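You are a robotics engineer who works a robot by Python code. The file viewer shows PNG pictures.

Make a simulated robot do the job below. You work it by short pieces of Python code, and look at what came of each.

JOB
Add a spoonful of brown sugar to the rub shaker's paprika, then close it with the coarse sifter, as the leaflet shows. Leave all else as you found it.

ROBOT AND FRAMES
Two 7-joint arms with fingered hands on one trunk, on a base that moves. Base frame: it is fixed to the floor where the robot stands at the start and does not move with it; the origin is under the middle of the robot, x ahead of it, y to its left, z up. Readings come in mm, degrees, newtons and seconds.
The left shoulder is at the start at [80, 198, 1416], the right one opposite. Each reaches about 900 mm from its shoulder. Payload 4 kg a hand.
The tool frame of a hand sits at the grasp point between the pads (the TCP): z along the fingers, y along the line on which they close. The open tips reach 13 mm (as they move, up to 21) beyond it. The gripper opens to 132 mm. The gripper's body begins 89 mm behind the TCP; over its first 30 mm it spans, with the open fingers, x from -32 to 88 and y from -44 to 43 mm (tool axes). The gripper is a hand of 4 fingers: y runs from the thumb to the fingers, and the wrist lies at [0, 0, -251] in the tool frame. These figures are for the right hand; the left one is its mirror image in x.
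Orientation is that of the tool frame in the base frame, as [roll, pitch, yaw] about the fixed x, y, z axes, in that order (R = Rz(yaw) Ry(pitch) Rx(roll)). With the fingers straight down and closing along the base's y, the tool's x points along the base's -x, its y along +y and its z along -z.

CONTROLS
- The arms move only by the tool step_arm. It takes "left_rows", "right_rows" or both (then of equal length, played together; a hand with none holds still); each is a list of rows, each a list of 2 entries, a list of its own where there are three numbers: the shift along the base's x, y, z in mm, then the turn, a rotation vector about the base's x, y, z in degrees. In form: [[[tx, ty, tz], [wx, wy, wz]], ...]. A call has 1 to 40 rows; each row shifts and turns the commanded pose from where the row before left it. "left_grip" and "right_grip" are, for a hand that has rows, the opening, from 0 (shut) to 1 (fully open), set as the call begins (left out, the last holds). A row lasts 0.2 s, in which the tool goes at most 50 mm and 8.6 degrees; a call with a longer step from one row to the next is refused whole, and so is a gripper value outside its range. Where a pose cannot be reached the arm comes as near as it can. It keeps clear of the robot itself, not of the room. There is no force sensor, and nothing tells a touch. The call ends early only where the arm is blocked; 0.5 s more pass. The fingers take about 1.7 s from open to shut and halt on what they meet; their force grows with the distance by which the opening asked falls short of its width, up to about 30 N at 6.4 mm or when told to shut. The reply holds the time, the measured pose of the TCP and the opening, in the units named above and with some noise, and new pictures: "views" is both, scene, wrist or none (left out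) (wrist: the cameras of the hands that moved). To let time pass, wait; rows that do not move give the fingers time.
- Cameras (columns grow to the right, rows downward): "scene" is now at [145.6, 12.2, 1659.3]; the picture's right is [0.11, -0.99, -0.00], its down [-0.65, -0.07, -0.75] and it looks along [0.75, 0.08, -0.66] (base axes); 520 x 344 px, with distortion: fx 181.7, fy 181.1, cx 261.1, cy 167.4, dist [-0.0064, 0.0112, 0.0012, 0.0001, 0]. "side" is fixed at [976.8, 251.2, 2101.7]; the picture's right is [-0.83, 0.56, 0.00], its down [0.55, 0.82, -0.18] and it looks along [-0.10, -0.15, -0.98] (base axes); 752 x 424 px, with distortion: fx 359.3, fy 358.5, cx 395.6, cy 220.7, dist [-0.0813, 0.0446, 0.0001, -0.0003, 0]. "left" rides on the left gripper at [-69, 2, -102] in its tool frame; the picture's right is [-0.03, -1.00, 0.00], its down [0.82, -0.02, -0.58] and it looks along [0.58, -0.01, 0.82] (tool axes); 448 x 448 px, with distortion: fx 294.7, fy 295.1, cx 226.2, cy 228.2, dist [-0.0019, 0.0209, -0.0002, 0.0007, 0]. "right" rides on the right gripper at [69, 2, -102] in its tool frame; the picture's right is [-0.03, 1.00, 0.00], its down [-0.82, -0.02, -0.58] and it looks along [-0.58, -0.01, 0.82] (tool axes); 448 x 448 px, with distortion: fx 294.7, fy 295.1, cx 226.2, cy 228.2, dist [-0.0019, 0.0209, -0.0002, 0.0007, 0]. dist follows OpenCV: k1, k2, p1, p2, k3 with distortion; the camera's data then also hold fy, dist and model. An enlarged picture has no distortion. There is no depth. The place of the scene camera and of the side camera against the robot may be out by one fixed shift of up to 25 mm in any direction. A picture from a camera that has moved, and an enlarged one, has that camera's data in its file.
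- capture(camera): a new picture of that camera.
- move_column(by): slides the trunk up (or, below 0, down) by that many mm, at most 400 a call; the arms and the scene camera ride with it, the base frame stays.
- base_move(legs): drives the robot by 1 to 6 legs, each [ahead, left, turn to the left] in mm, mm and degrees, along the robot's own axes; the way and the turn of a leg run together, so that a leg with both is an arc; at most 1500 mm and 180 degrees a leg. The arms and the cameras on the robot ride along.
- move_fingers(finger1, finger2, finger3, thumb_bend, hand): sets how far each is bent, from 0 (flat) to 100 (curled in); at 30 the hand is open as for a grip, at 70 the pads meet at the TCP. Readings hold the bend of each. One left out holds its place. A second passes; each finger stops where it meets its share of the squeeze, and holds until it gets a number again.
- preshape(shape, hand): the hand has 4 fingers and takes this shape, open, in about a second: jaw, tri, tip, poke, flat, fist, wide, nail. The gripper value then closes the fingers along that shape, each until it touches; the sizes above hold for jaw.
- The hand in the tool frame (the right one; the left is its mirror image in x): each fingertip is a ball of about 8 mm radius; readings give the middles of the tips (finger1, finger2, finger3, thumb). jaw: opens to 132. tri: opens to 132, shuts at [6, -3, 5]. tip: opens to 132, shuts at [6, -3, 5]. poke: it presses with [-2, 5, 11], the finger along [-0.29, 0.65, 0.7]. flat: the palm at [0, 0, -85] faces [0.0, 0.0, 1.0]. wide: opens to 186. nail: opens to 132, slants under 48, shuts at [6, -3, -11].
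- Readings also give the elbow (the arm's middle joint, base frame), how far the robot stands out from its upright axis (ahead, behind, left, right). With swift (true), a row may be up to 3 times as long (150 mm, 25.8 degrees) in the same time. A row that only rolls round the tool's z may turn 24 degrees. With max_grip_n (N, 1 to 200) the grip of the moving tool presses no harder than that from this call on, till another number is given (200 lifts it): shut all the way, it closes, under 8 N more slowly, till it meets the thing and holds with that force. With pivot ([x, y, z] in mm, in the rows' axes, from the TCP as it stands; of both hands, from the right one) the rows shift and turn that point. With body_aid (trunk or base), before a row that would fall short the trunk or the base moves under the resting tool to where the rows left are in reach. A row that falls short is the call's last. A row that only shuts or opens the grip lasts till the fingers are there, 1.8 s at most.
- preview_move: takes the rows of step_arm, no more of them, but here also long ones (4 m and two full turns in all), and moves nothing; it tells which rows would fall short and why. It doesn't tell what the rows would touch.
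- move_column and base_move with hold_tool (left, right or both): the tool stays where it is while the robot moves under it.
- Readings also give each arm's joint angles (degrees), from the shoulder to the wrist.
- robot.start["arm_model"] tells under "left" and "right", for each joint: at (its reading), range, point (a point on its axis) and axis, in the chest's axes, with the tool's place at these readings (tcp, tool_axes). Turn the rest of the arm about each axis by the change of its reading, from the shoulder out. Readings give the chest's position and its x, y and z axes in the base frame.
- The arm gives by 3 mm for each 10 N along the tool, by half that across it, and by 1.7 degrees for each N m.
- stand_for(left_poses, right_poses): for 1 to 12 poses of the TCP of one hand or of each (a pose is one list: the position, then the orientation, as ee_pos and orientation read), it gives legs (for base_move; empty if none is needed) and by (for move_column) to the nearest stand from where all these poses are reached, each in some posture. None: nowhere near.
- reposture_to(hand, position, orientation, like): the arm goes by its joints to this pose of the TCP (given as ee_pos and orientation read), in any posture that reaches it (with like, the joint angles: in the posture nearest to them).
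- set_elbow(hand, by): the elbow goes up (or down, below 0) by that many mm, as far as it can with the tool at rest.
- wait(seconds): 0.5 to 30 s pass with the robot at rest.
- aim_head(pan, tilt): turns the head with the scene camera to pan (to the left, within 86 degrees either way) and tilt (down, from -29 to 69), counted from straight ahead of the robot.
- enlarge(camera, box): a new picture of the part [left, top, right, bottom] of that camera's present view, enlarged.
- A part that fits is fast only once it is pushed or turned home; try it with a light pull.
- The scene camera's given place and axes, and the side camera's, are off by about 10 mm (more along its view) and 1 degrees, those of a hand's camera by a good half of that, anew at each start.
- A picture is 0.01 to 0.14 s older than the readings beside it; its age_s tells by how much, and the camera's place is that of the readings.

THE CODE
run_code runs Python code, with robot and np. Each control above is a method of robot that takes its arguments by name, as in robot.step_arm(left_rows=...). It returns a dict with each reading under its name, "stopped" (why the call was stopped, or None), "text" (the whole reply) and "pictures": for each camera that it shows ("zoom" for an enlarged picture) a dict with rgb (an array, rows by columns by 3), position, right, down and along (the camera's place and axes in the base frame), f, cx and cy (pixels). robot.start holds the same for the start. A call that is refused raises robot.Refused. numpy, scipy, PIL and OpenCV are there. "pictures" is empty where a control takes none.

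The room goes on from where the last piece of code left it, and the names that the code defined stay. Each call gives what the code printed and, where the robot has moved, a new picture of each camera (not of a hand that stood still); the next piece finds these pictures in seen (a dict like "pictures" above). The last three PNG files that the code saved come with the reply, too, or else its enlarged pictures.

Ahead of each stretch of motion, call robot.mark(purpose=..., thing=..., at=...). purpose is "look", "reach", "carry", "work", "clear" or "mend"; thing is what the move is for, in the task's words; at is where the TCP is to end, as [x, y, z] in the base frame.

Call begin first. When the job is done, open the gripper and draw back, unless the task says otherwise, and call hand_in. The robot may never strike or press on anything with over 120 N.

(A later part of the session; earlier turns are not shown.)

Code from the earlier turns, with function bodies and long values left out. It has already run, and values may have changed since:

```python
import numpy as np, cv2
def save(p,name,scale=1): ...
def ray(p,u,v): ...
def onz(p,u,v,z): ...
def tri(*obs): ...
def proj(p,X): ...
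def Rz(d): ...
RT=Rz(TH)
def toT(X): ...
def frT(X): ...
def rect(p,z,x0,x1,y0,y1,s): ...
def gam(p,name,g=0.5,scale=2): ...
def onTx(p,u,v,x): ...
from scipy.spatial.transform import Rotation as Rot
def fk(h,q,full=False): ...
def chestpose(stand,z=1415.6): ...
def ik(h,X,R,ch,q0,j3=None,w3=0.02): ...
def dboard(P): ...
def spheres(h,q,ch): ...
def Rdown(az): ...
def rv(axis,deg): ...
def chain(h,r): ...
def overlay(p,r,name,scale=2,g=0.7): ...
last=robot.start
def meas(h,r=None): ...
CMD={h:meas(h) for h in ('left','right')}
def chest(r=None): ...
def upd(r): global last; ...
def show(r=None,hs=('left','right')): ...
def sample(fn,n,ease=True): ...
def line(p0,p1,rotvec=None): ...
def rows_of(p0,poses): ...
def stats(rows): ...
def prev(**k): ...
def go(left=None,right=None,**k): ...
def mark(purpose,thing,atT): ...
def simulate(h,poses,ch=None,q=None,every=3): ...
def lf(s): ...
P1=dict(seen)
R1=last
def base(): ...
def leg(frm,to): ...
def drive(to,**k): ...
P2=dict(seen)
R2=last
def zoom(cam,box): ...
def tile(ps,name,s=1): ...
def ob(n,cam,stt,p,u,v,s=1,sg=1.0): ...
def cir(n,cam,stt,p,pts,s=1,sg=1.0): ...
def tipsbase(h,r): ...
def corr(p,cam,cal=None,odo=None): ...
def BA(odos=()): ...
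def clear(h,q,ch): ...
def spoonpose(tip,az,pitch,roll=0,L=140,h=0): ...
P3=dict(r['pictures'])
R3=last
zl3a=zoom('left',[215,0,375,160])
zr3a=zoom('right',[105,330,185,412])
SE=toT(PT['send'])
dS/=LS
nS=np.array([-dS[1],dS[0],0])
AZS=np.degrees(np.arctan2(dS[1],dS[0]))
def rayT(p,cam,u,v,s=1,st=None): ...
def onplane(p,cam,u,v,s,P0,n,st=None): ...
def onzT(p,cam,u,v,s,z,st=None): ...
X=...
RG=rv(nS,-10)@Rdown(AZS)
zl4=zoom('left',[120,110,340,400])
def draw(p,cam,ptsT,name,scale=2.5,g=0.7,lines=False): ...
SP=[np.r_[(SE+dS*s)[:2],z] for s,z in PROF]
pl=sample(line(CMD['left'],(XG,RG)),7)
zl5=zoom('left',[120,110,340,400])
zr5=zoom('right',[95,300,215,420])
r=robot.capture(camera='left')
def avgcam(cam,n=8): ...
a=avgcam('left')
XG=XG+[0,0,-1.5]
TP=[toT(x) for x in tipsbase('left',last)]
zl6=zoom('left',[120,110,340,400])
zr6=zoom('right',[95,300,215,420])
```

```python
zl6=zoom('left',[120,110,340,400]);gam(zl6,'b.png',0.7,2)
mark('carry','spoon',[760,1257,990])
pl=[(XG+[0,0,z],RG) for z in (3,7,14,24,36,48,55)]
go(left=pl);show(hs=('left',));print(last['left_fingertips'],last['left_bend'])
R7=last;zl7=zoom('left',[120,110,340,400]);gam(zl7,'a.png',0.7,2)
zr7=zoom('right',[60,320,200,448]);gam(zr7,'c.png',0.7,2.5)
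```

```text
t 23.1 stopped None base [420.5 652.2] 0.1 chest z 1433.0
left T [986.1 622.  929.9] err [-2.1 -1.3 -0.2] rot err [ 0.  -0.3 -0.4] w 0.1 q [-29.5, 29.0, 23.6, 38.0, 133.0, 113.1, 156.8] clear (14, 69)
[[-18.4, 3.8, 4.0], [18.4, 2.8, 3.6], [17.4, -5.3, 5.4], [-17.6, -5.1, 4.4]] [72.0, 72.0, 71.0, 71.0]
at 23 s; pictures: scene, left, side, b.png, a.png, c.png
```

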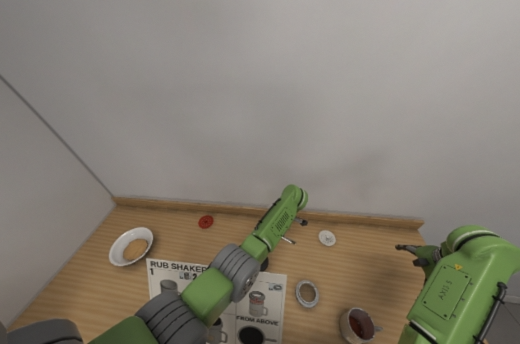

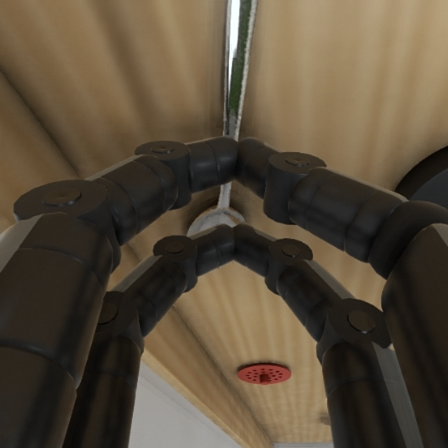

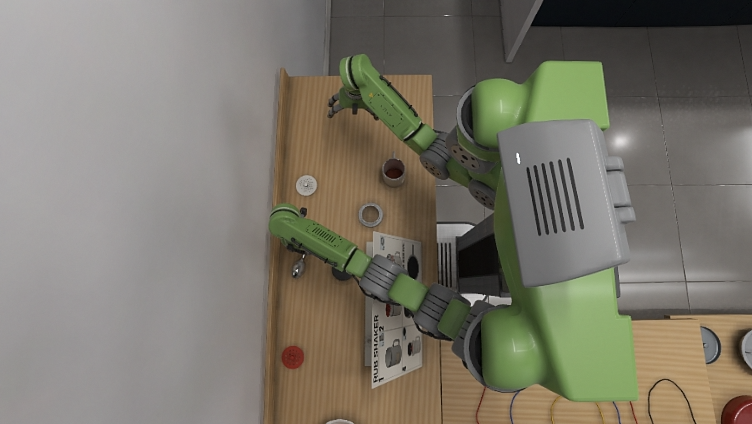

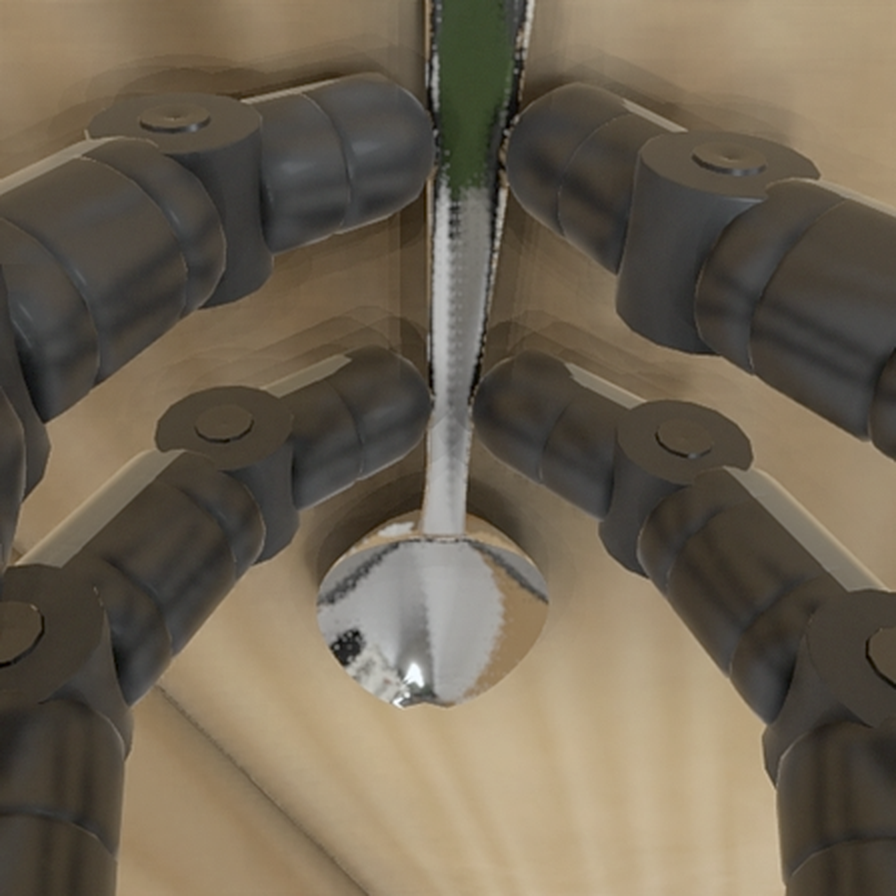

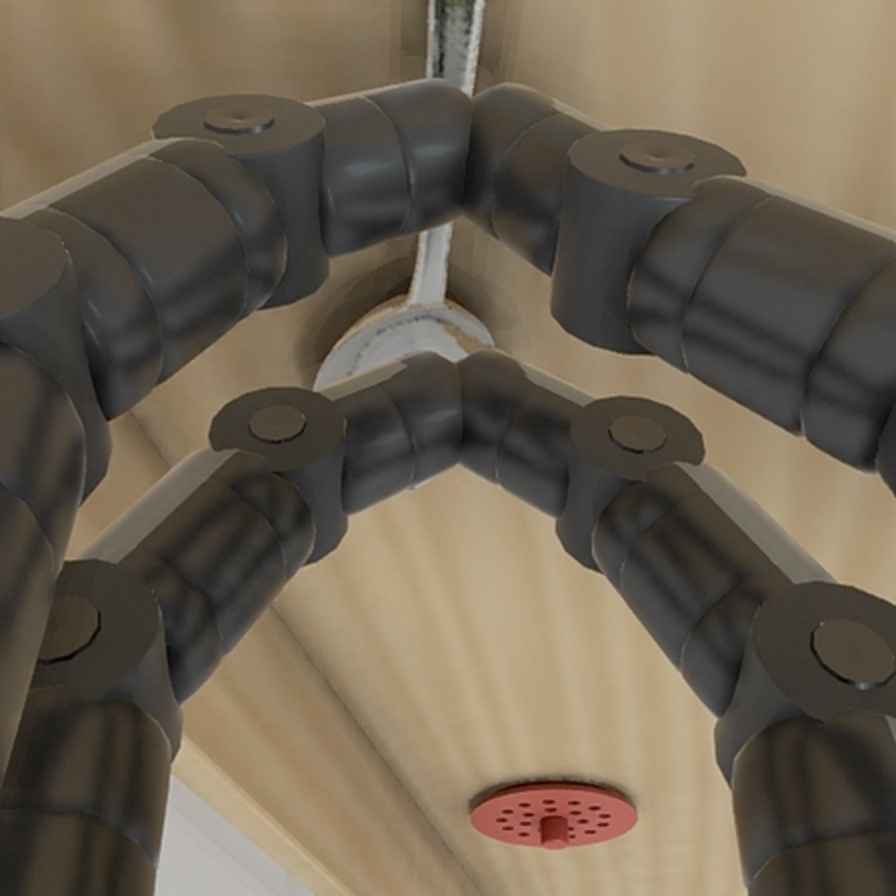

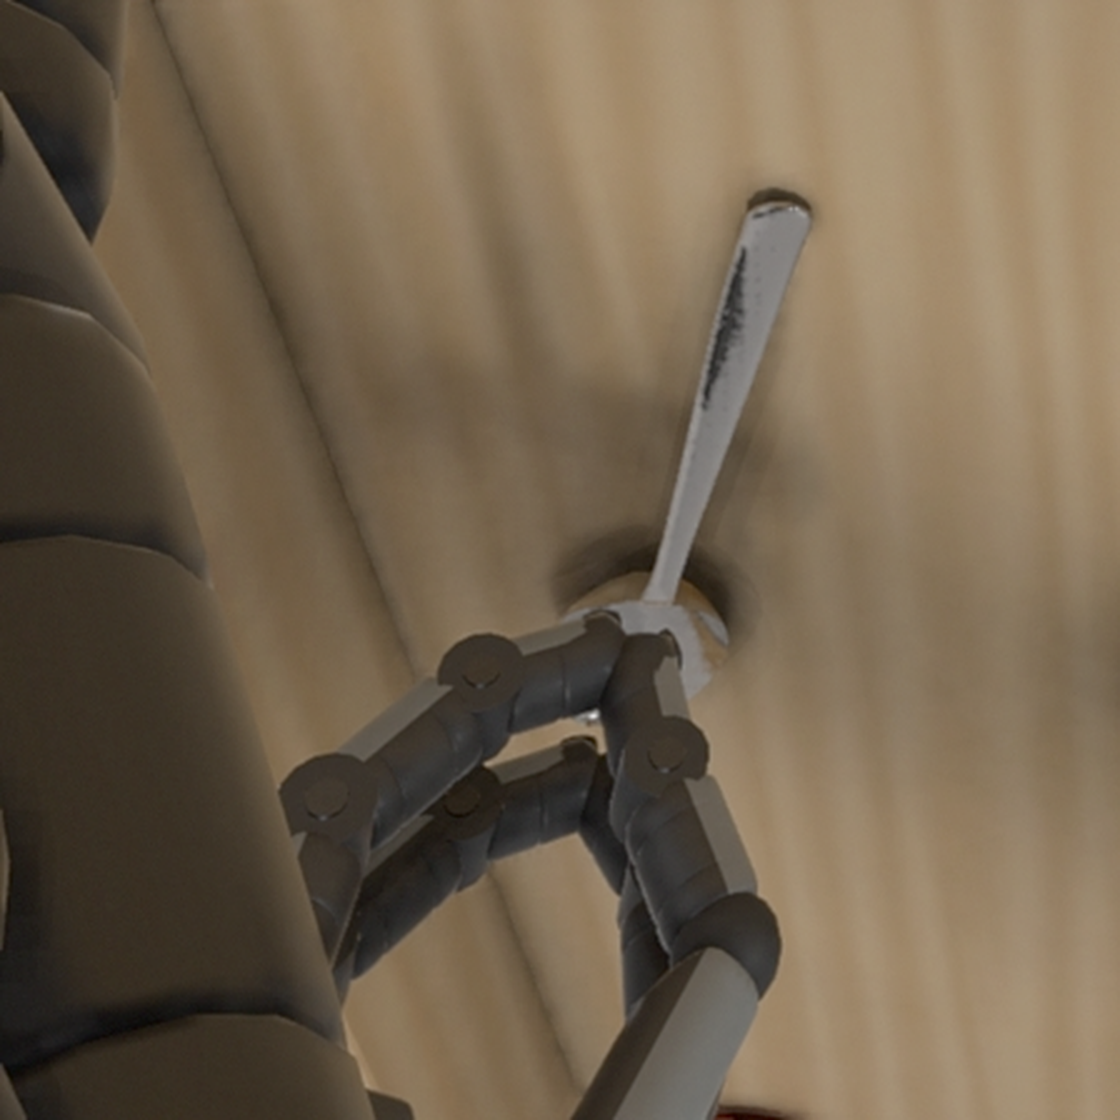

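```python
mark('mend','spoon',XG)
r=upd(robot.preshape(shape='nail',hand='left'));show(hs=('left',));print(last['left_fingertips'],last['left_bend'],last['left_shape'])
zl8=zoom('left',[100,0,360,290]);draw(zl8,'left',SP,'a.png')
zr8=zoom('right',[60,320,200,448]);draw(zr8,'right',SP,'b.png')
```

```text
t 24.1 stopped None base [420.5 652.2] 0.1 chest z 1433.0
left T [986.  621.9 929.5] err [-2.2 -1.4 -0.6] rot err [ 0.  -0.2 -0.4] w 121.2 q [-29.5, 29.1, 23.5, 37.9, 133.0, 113.1, 156.8] clear (14, 69)
[[-17.2, 67.9, 7.8], [17.5, 69.3, 7.5], [17.8, -70.3, 7.3], [-18.1, -68.2, 6.7]] [33.0, 32.0, 32.0, 34.0] nail
at 24 s; pictures: scene, left, side, a.png, b.png
```

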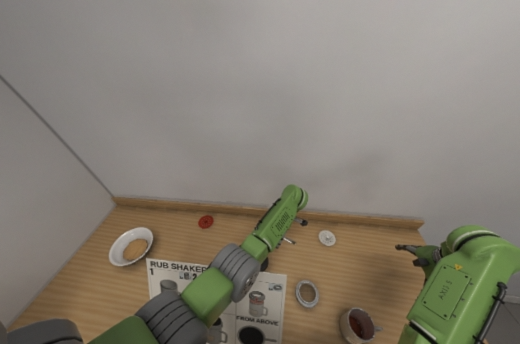

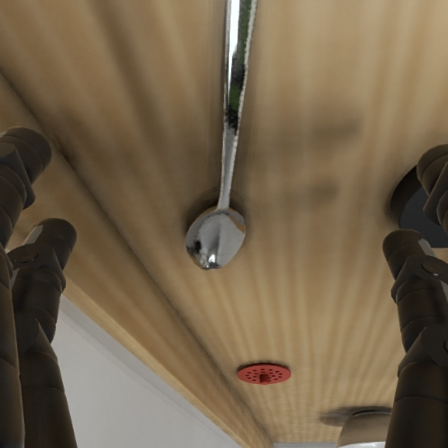

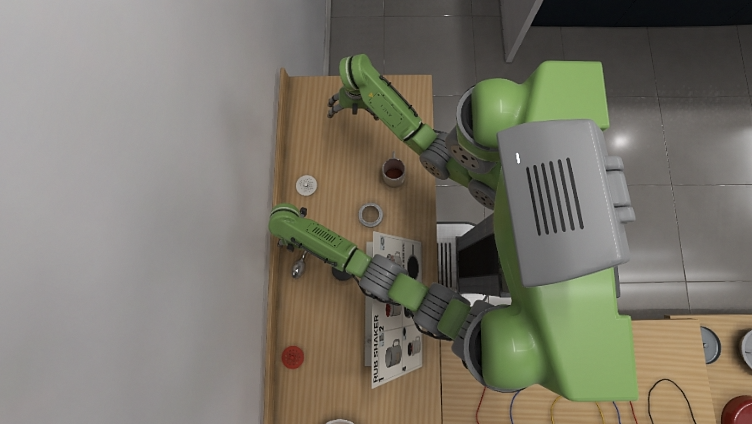

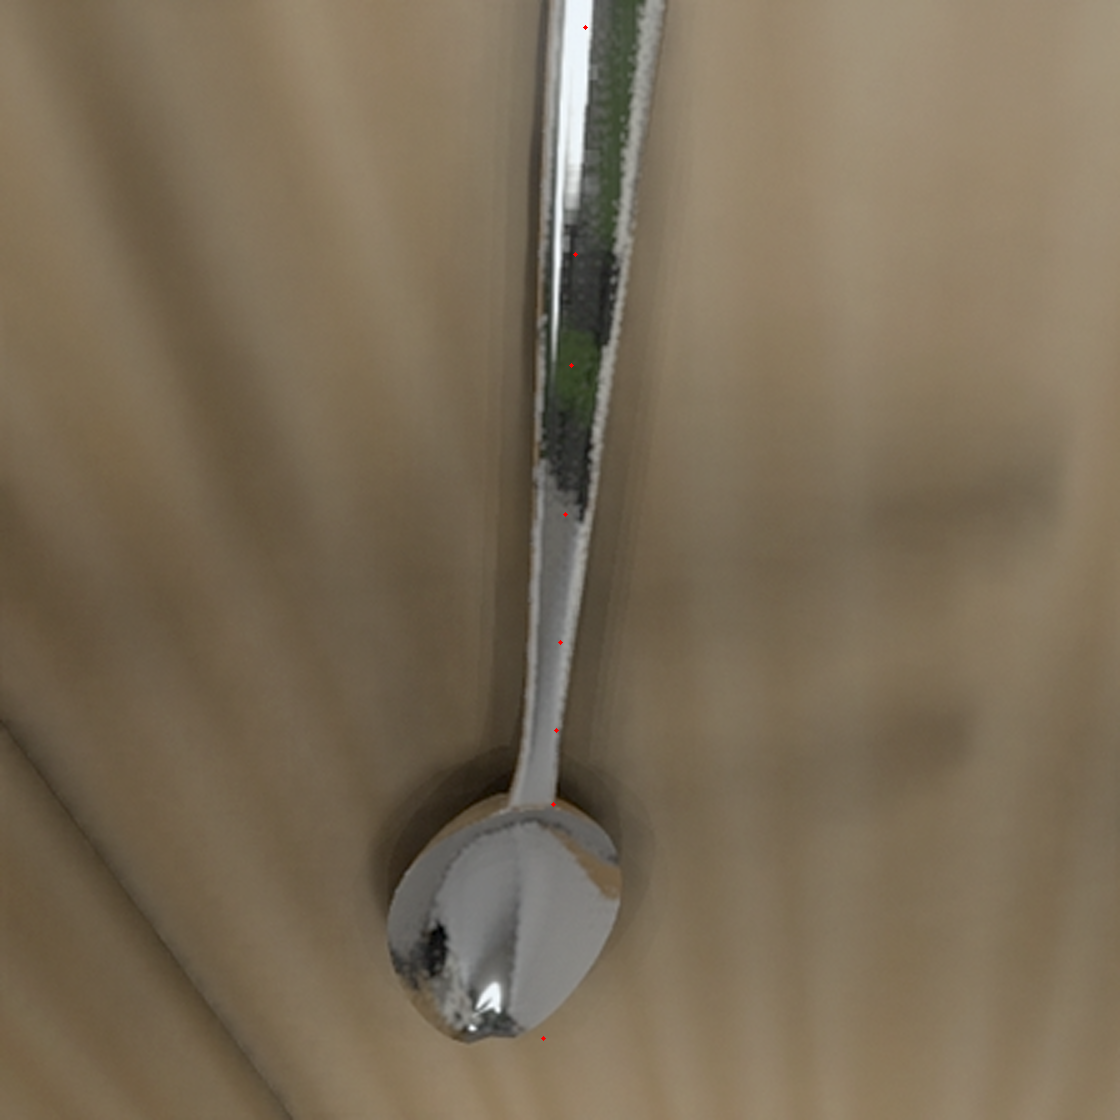

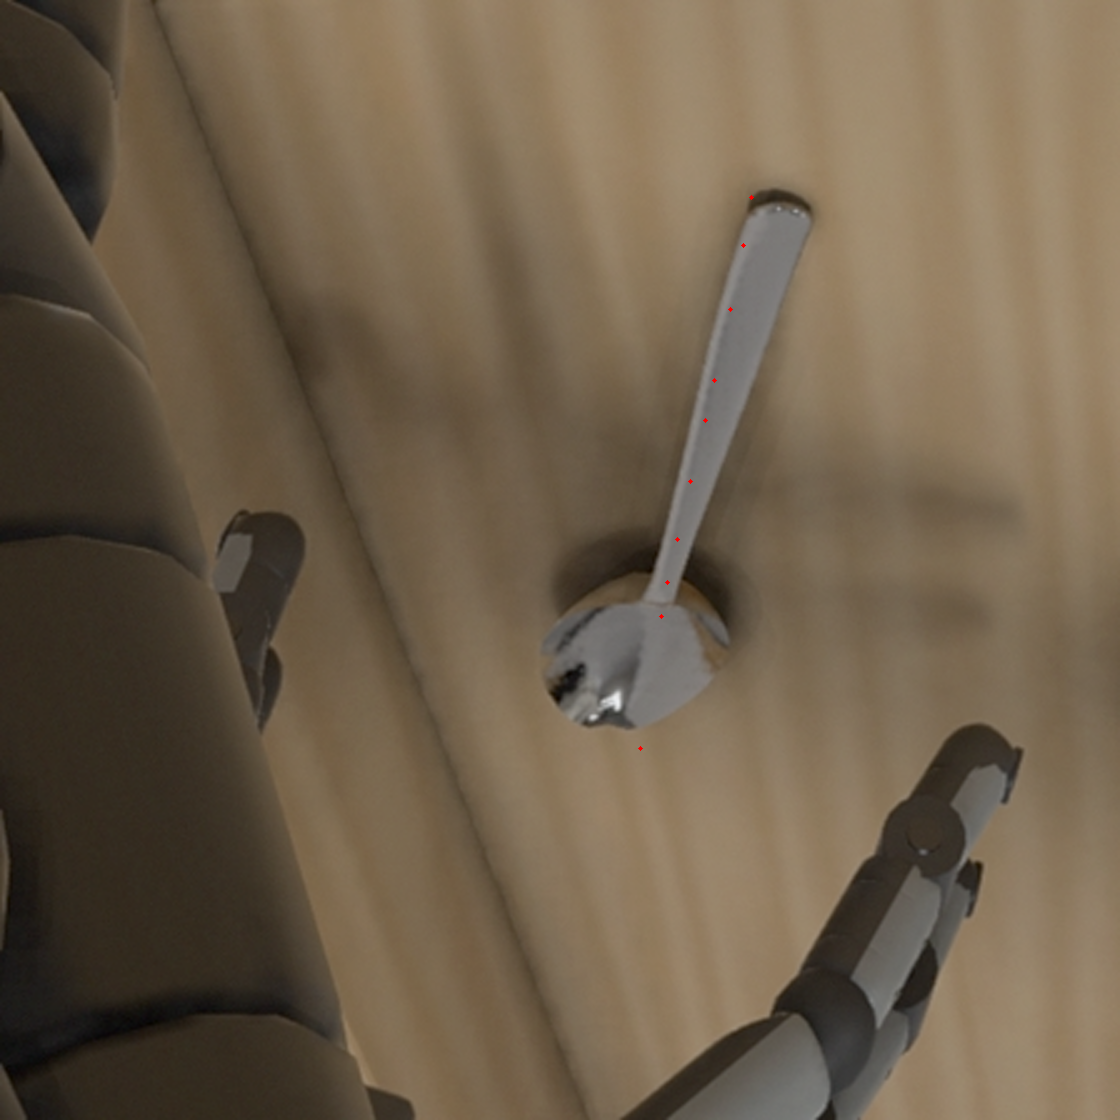

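```python
pl=sample(line(CMD['left'],(XG+[0,0,25],RG)),7)
go(left=pl,left_grip=0.17);show(hs=('left',));print(last['left_fingertips'],last['left_bend'],last['left_shape'])
TP=[toT(x) for x in tipsbase('left',last)]
R9=last;zl9=zoom('left',[90,60,380,380]);draw(zl9,'left',SP+TP,'a.png')
zr9=zoom('right',[80,320,200,448]);draw(zr9,'right',SP+TP,'b.png')
```

```text
t 26.1 stopped None base [420.5 652.2] 0.1 chest z 1433.0
left T [986.7 622.6 901. ] err [-1.5 -0.7  0.9] rot err [ 0.1 -0.1 -0.2] w 38.9 q [-29.5, 32.9, 16.9, 35.3, 136.6, 105.9, 161.4] clear (8, 68)
[[-18.0, 22.2, -10.0], [18.1, 20.6, -11.1], [17.3, -21.7, -9.6], [-18.1, -27.0, -9.5]] [67.0, 67.0, 67.0, 44.0] nail
at 26 s; pictures: scene, left, side, a.png, b.png
```

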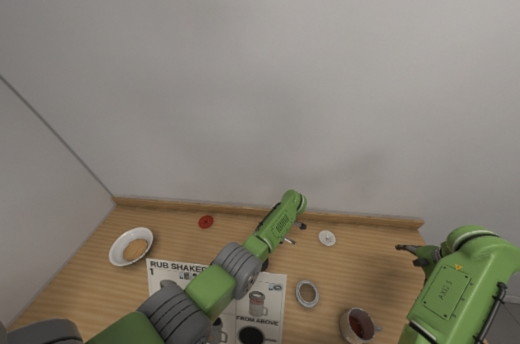

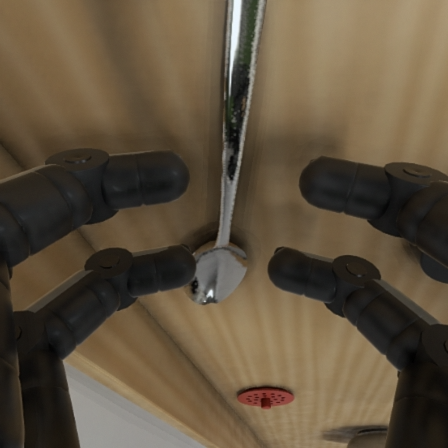

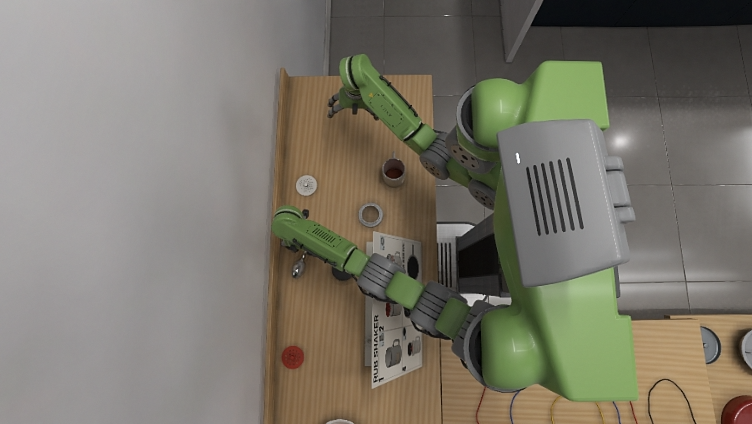

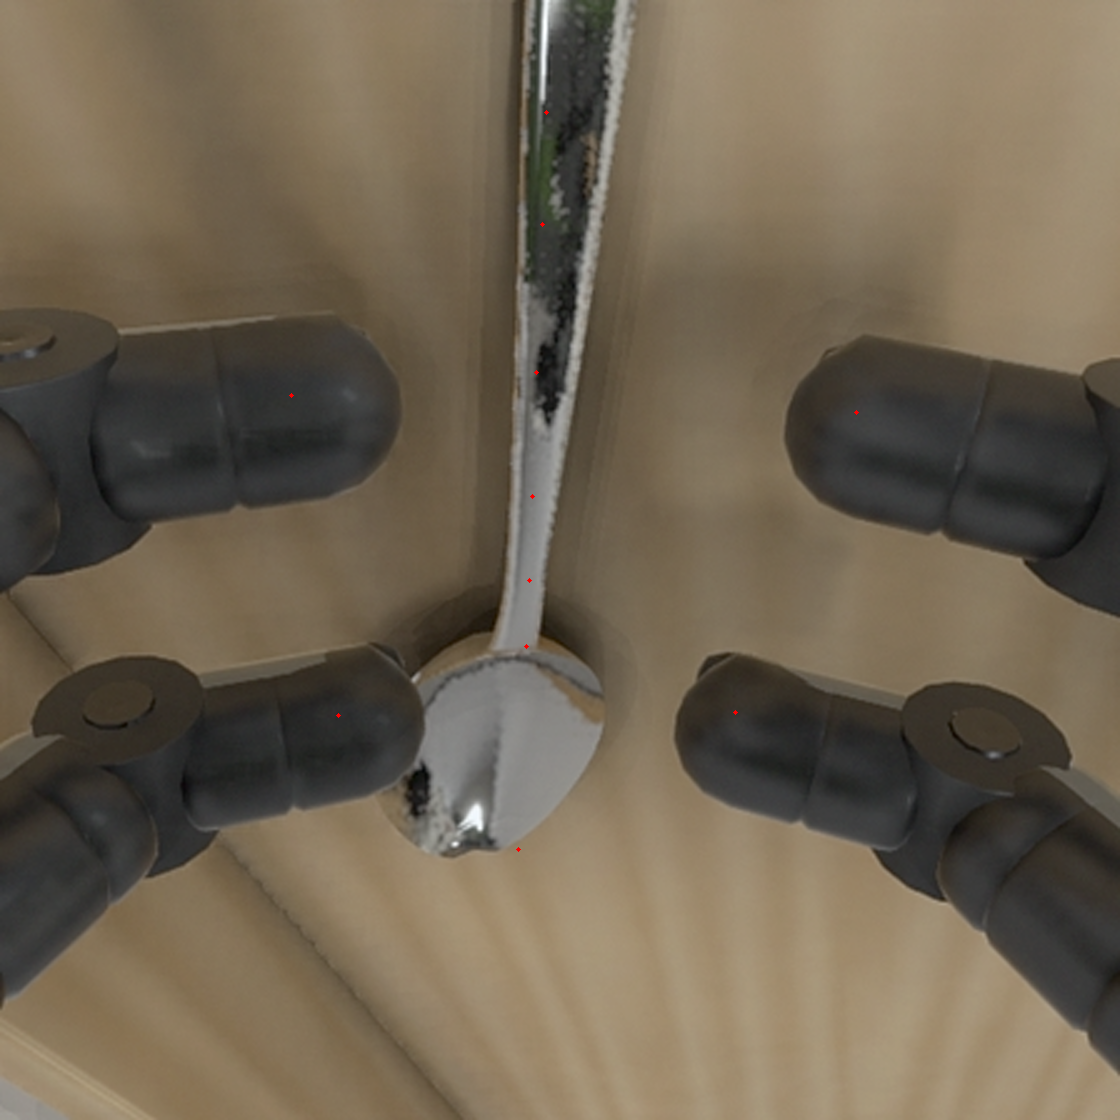

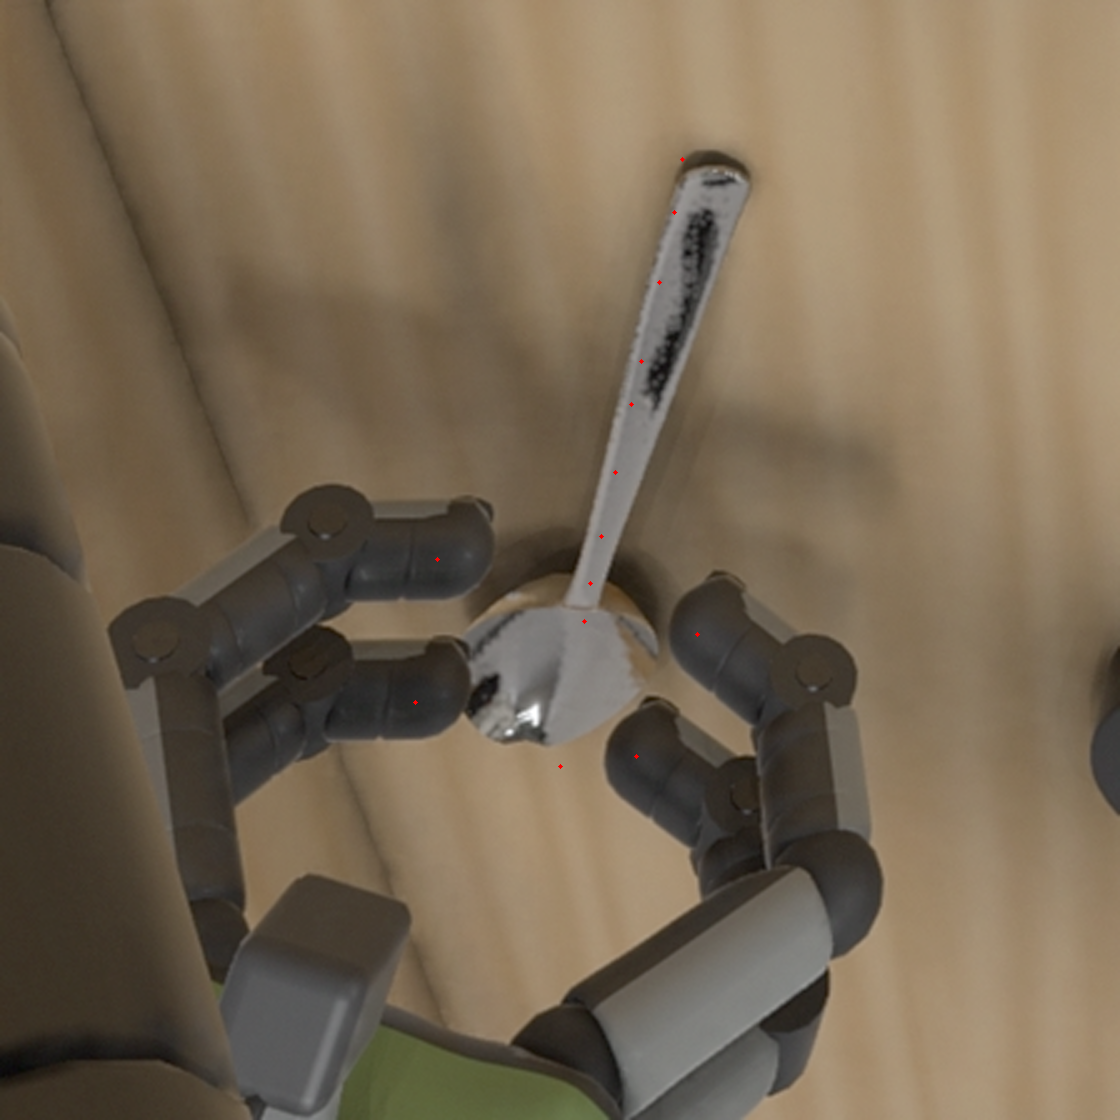

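```python
zr9b=zoom('right',[105,360,185,430]);TP=[toT(x) for x in tipsbase('left',last)]
gam(zr9b,'a.png',0.5,3)
zl9b=zoom('left',[140,130,340,310]);gam(zl9b,'b.png',0.5,2.5)
zs9=zoom('scene',[255,205,325,255]);gam(zs9,'c.png',0.6,2)
```

```text
at 26 s; pictures: a.png, b.png, c.png
```

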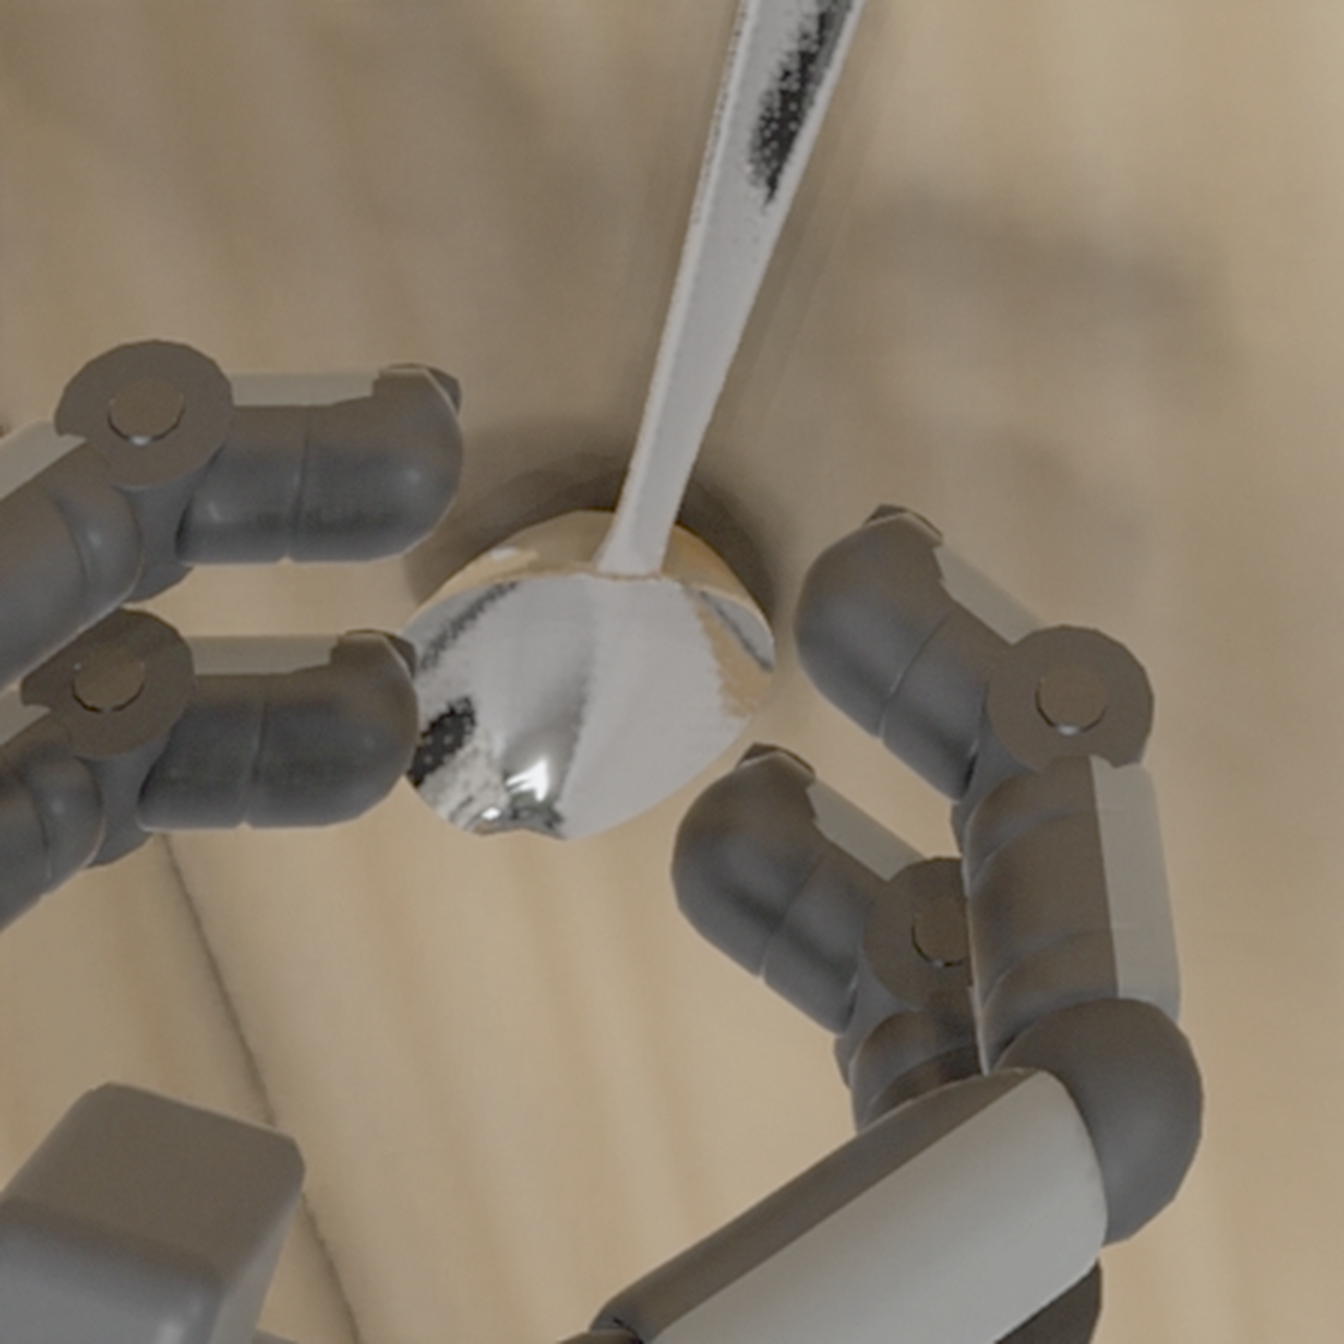

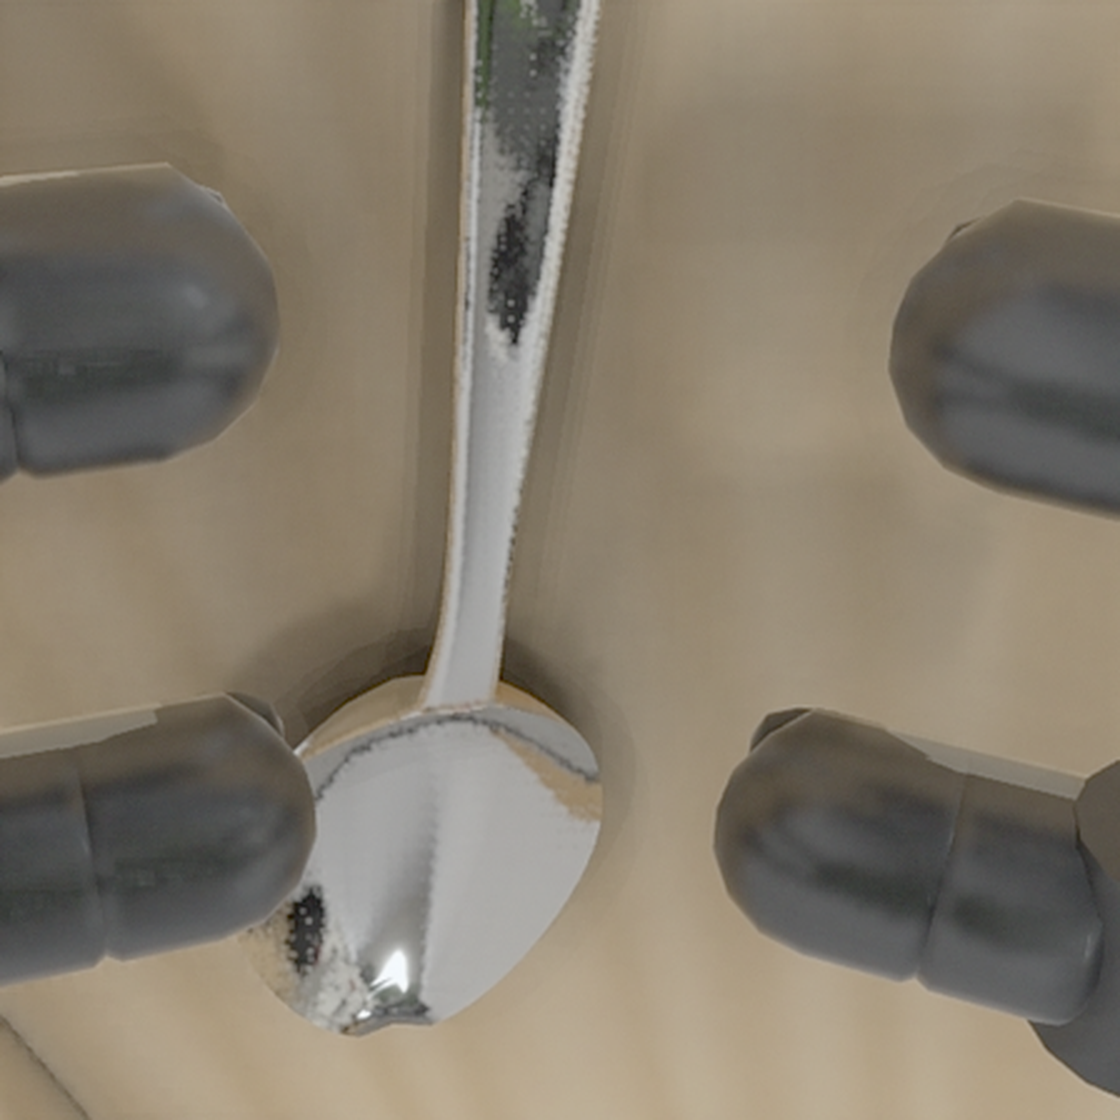

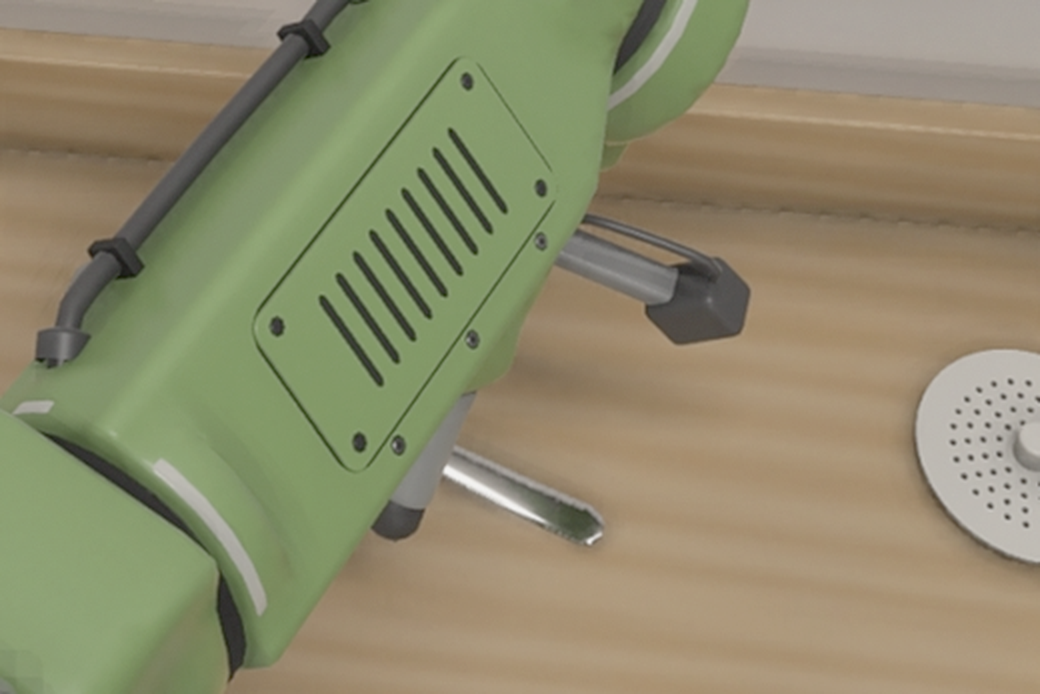

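```python
MNT={}
for h in ('left','right'):
    Ps=[];Ms=[]
    for r,p in [(robot.start,robot.start['pictures'][h]),(R1,P1[h]),(R2,P2[h]),(R3,P3[h])]:
        R=Rot.from_euler('xyz',r[h+'_orientation'],degrees=True).as_matrix()
        Ps.append(R.T@(p['position']-r[h+'_ee_pos']));Ms.append(R.T@np.stack([p['right'],p['down'],p['along']],1))
    print(h,np.array(Ps));MNT[h]=(np.array([-69 if h=='left' else 69,2,-102.]),Rot.from_matrix(np.array(Ms)).mean().as_matrix());print(np.round(MNT[h][1],3).tolist())
def at_pose(p,h,pose):
    # hand picture with its place taken from a given tool pose (T frame)
    X,R=pose;q=dict(p);M=RT@R@MNT[h][1]
    q.update(position=frT(X+R@MNT[h][0]),right=M[:,0],down=M[:,1],along=M[:,2]);return q
def campose(p,h):
    M=RT.T@np.stack([p['right'],p['down'],p['along']],1);R=M@MNT[h][1].T
    return toT(p['position'])-R@MNT[h][0],R
for z_ in (zl4,zl5,zl6,zl7,zl8,zl9,zl9b): print(campose(z_,'left')[0])
print(CMD['left'][0],meas('left')[0])
cur=(np.array([987.2,622.7,900.6]),meas('left')[1])
q9=at_pose(zl9,'left',cur)
print(proj(corr(q9,'left'),(cur[0]+np.array(last['left_fingertips'])@cur[1].T)@RT.T)*2.5)
for u,v,z in [(578,30,865.5),(568,130,867.5),(560,230,869),(545,380,872),(533,500,875),(517,655,876.5),(470,853,874)]:
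    X=onzT(q9,'left',u,v,2.5,z);print(X,'s',round((X-SE)@dS,1),'lat',round((X-SE)@nS,1))
X=onzT(zr9,'right',716,170,2.5,863);print(X,(X-SE)@dS,(X-SE)@nS)
X=onzT(zs9,'scene',600,533,2,863);print(X,(X-SE)@dS,(X-SE)@nS)
```

```text
Traceback (most recent call last):
  File "code33", line 5, in <module>
    for r,p in [(robot.start,robot.start['pictures'][h]),(R1,P1[h]),(R2,P2[h]),(R3,P3[h])]:
                                                                                   ~~^^^
KeyError: 'left'
at 26 s; pictures: none, as the robot has not moved
```

```python
MNT={}
for h in ('left','right'):
    Ps=[];Ms=[]
    for r,p in [(robot.start,robot.start['pictures'][h]),(R1,P1[h]),(R2,P2[h]),(R3,zl3a if h=='left' else zr3a)]:
        R=Rot.from_euler('xyz',r[h+'_orientation'],degrees=True).as_matrix()
        Ps.append(R.T@(p['position']-r[h+'_ee_pos']));Ms.append(R.T@np.stack([p['right'],p['down'],p['along']],1))
    print(h,np.array(Ps));MNT[h]=(np.array([-69 if h=='left' else 69,2,-102.]),Rot.from_matrix(np.array(Ms)).mean().as_matrix());print(np.round(MNT[h][1],3).tolist())
def at_pose(p,h,pose):
    X,R=pose;q=dict(p);M=RT@R@MNT[h][1]
    q.update(position=frT(X+R@MNT[h][0]),right=M[:,0],down=M[:,1],along=M[:,2]);return q
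def campose(p,h):
    M=RT.T@np.stack([p['right'],p['down'],p['along']],1);R=M@MNT[h][1].T
    return toT(p['position'])-R@MNT[h][0],R
for z_ in (zl4,zl5,zl6,zl7,zl8,zl9,zl9b): print(campose(z_,'left')[0])
print(CMD['left'][0],meas('left')[0])
cur=(np.array([987.2,622.7,900.6]),meas('left')[1])
q9=at_pose(zl9,'left',cur)
print(proj(corr(q9,'left'),(cur[0]+np.array(last['left_fingertips'])@cur[1].T)@RT.T)*2.5)
for u,v,z in [(578,30,865.5),(568,130,867.5),(560,230,869),(545,380,872),(533,500,875),(517,655,876.5),(470,853,874)]:
    X=onzT(q9,'left',u,v,2.5,z);print(X,'s',round((X-SE)@dS,1),'lat',round((X-SE)@nS,1))
X=onzT(zr9,'right',716,170,2.5,863);print(X,(X-SE)@dS,(X-SE)@nS)
X=onzT(zs9,'scene',600,533,2,863);print(X,(X-SE)@dS,(X-SE)@nS)
```

```text
left [[ -68.7    1.7 -101.3]
 [ -68.    -0.1 -101.2]
 [ -70.1    1.8 -101.4]
 [ -67.6    0.3 -102.7]]
[[-0.025, 0.816, 0.578], [-1.0, -0.02, -0.015], [-0.001, -0.578, 0.816]]
right [[  69.3    2.6  -99.8]
 [  67.4    0.5 -101.6]
 [  68.4    1.3 -102.6]
 [  67.4    2.4 -102.3]]
[[-0.025, -0.816, -0.577], [1.0, -0.02, -0.014], [-0.001, -0.577, 0.816]]
[986.3 623.9 929.9]
[985.9 622.1 877.5]
[987.7 622.  877.9]
[986.3 623.1 930.1]
[986.3 623.  929.7]
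[985.3 623.2 900.1]
[985.3 623.2 900.1]
[988.2 623.3 900.1] [986.7 622.6 901. ]
[[310.4 390.6]
 [353.1 708.5]
 [747.3 706.6]
 [870.  407.7]]
[976.9 587.6 865.5] s 49.8 lat 1.0
[979.9 596.6 867.5] s 59.3 lat 0.5
[983.1 607.  869. ] s 70.1 lat 0.1
[988.9 624.6 872. ] s 88.7 lat -0.9
[994.3 641.2 875. ] s 106.1 lat -1.8
[1003.8  670.4  876.5] s 136.7 lat -3.3
[1028.6  730.6  874. ] s 201.3 lat -11.6
[958.1 539.8 863. ] -1.2658314023591544 6.638413852436487
[958.1 542.4 863. ] 1.267534160130472 7.390436442562005
at 26 s; pictures: none, as the robot has not moved
```

```python
AZ2=AZS-3;d2=np.array([np.cos(np.radians(AZ2)),np.sin(np.radians(AZ2)),0]);n2=np.array([-d2[1],d2[0],0])
RG2=rv(n2,-10)@Rdown(AZ2)
Bm=SE+dS*87+nS*(-0.9)+[0.8,0.4,0];Bm[2]=875.0
XG2=Bm+RG2[:,2]*10.5;print(XG2)
simulate('left',[(XG2,RG2)])
mark('mend','spoon',XG2)
pl=sample(line(CMD['left'],(XG2,RG2)),6)
go(left=pl+[pl[-1]]);show(hs=('left',));print(last['left_fingertips'],last['left_bend'])
TP=[toT(x) for x in tipsbase('left',last)];print(np.array(TP))
zl10=zoom('left',[140,110,340,340]);gam(zl10,'a.png',0.6,2)
zr10=zoom('right',[105,330,185,410]);gam(zr10,'b.png',0.6,2.5)
```

```text
[989.8 625.1 864.7]
0 [989.8 625.1 864.7] [-29.1  38.4  14.2  22.2 142.7  91.6 166.3] 0.0 (18, 65)
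t 27.9 stopped None base [420.5 652.2] 0.1 chest z 1433.0
left T [987.5 624.3 865.1] err [-2.3 -0.8  0.4] rot err [ 0.2 -0.2  0.1] w 22.0 q [-29.3, 38.1, 8.8, 31.1, 140.9, 95.7, 164.5] clear (5, 67)
[[-17.4, 18.7, -11.1], [18.6, 19.1, -11.4], [18.3, -19.1, -10.6], [-17.9, -18.8, -9.6]] [69.0, 69.0, 69.0, 53.0]
[[ 999.4  600.4  873. ]
 [1010.7  633.9  879.6]
 [ 974.4  645.6  878.7]
 [ 963.7  611.8  871.3]]
at 28 s; pictures: scene, left, side, a.png, b.png
```

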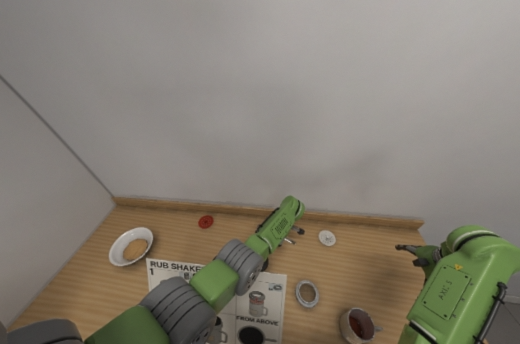

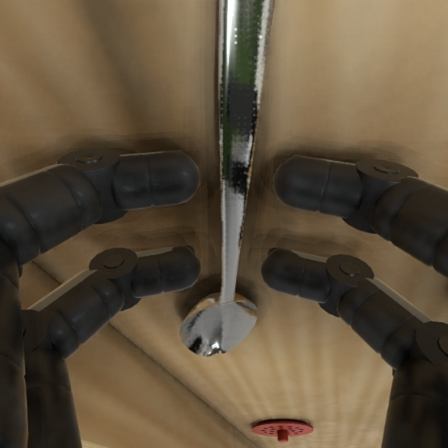

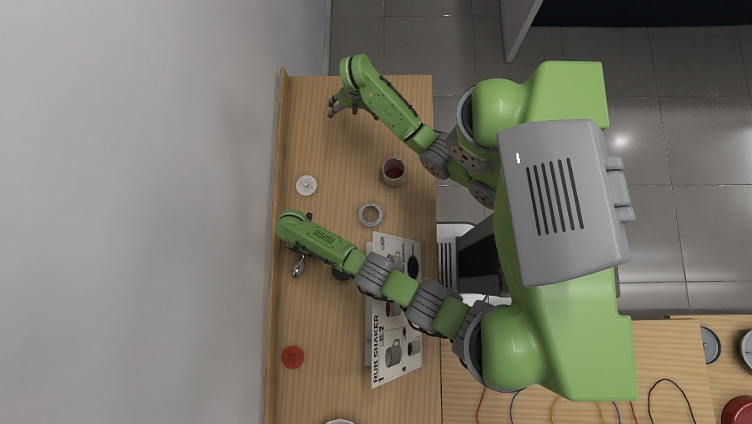

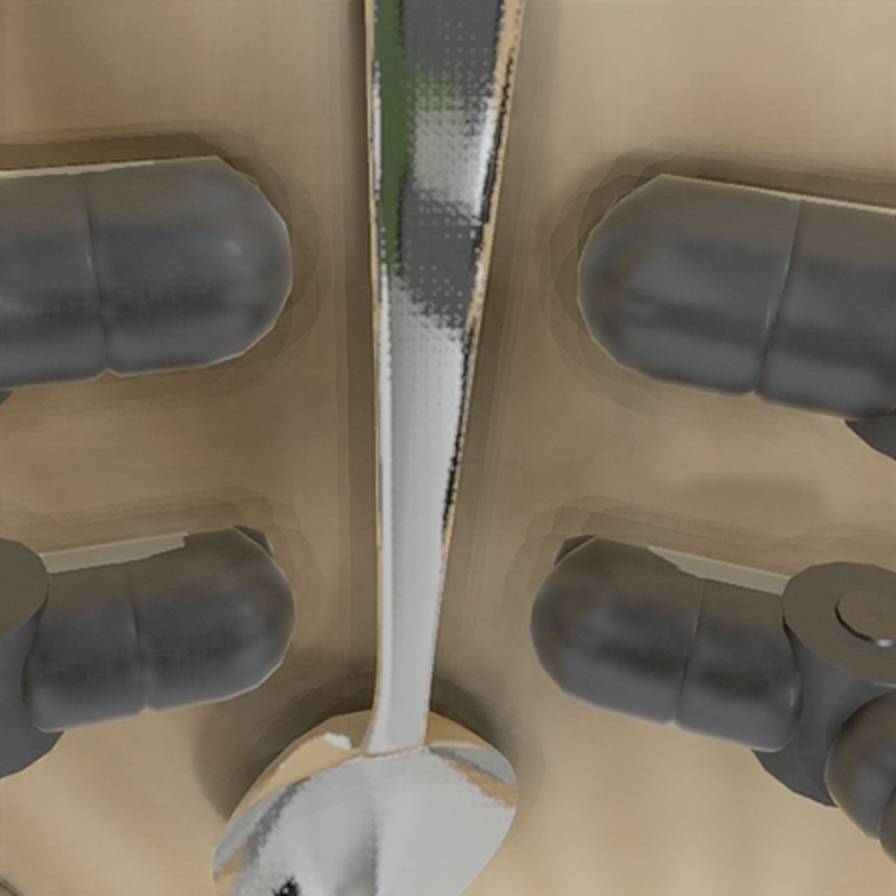

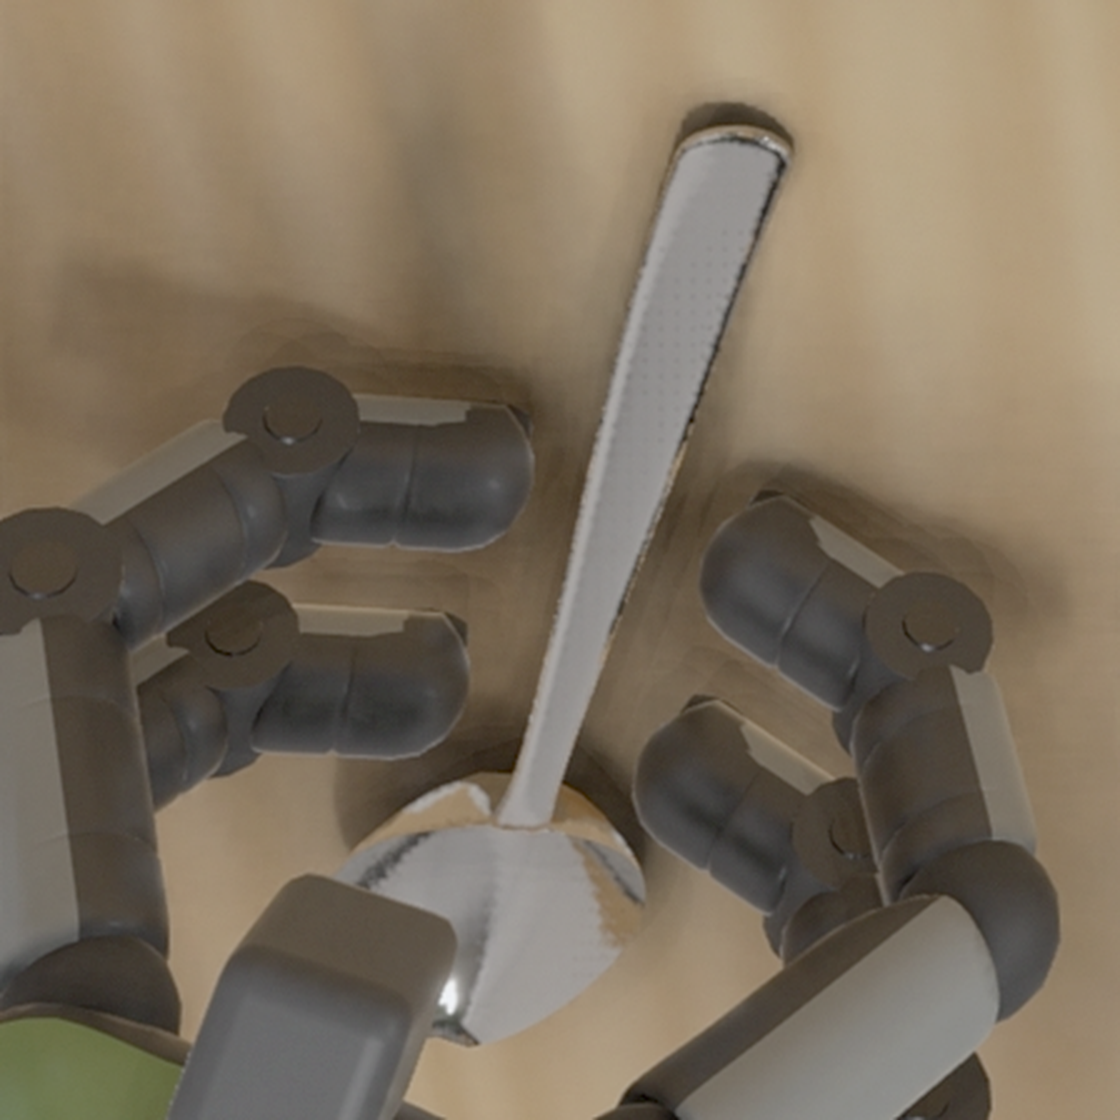

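```python
go(left=[(XG2,RG2)]*4,left_grip=0.0,max_grip_n=6);show(hs=('left',));print(last['left_fingertips'],last['left_bend'])
zl11=zoom('left',[140,110,340,370]);gam(zl11,'a.png',0.6,2)
zr11=zoom('right',[105,330,185,410]);gam(zr11,'b.png',0.6,2.5)
```

```text
t 29.6 stopped None base [420.5 652.2] 0.1 chest z 1433.1
left T [987.7 624.2 866.2] err [-2.2 -1.   1.5] rot err [ 0.1 -0.2  0.2] w 3.8 q [-29.3, 38.1, 8.9, 31.1, 140.9, 95.8, 164.5] clear (5, 68)
[[-18.1, 10.6, -10.4], [18.1, 9.1, -11.6], [18.4, -8.5, -10.9], [-18.5, -9.9, -11.0]] [74.0, 74.0, 75.0, 59.0]
at 30 s; pictures: scene, left, side, a.png, b.png
```

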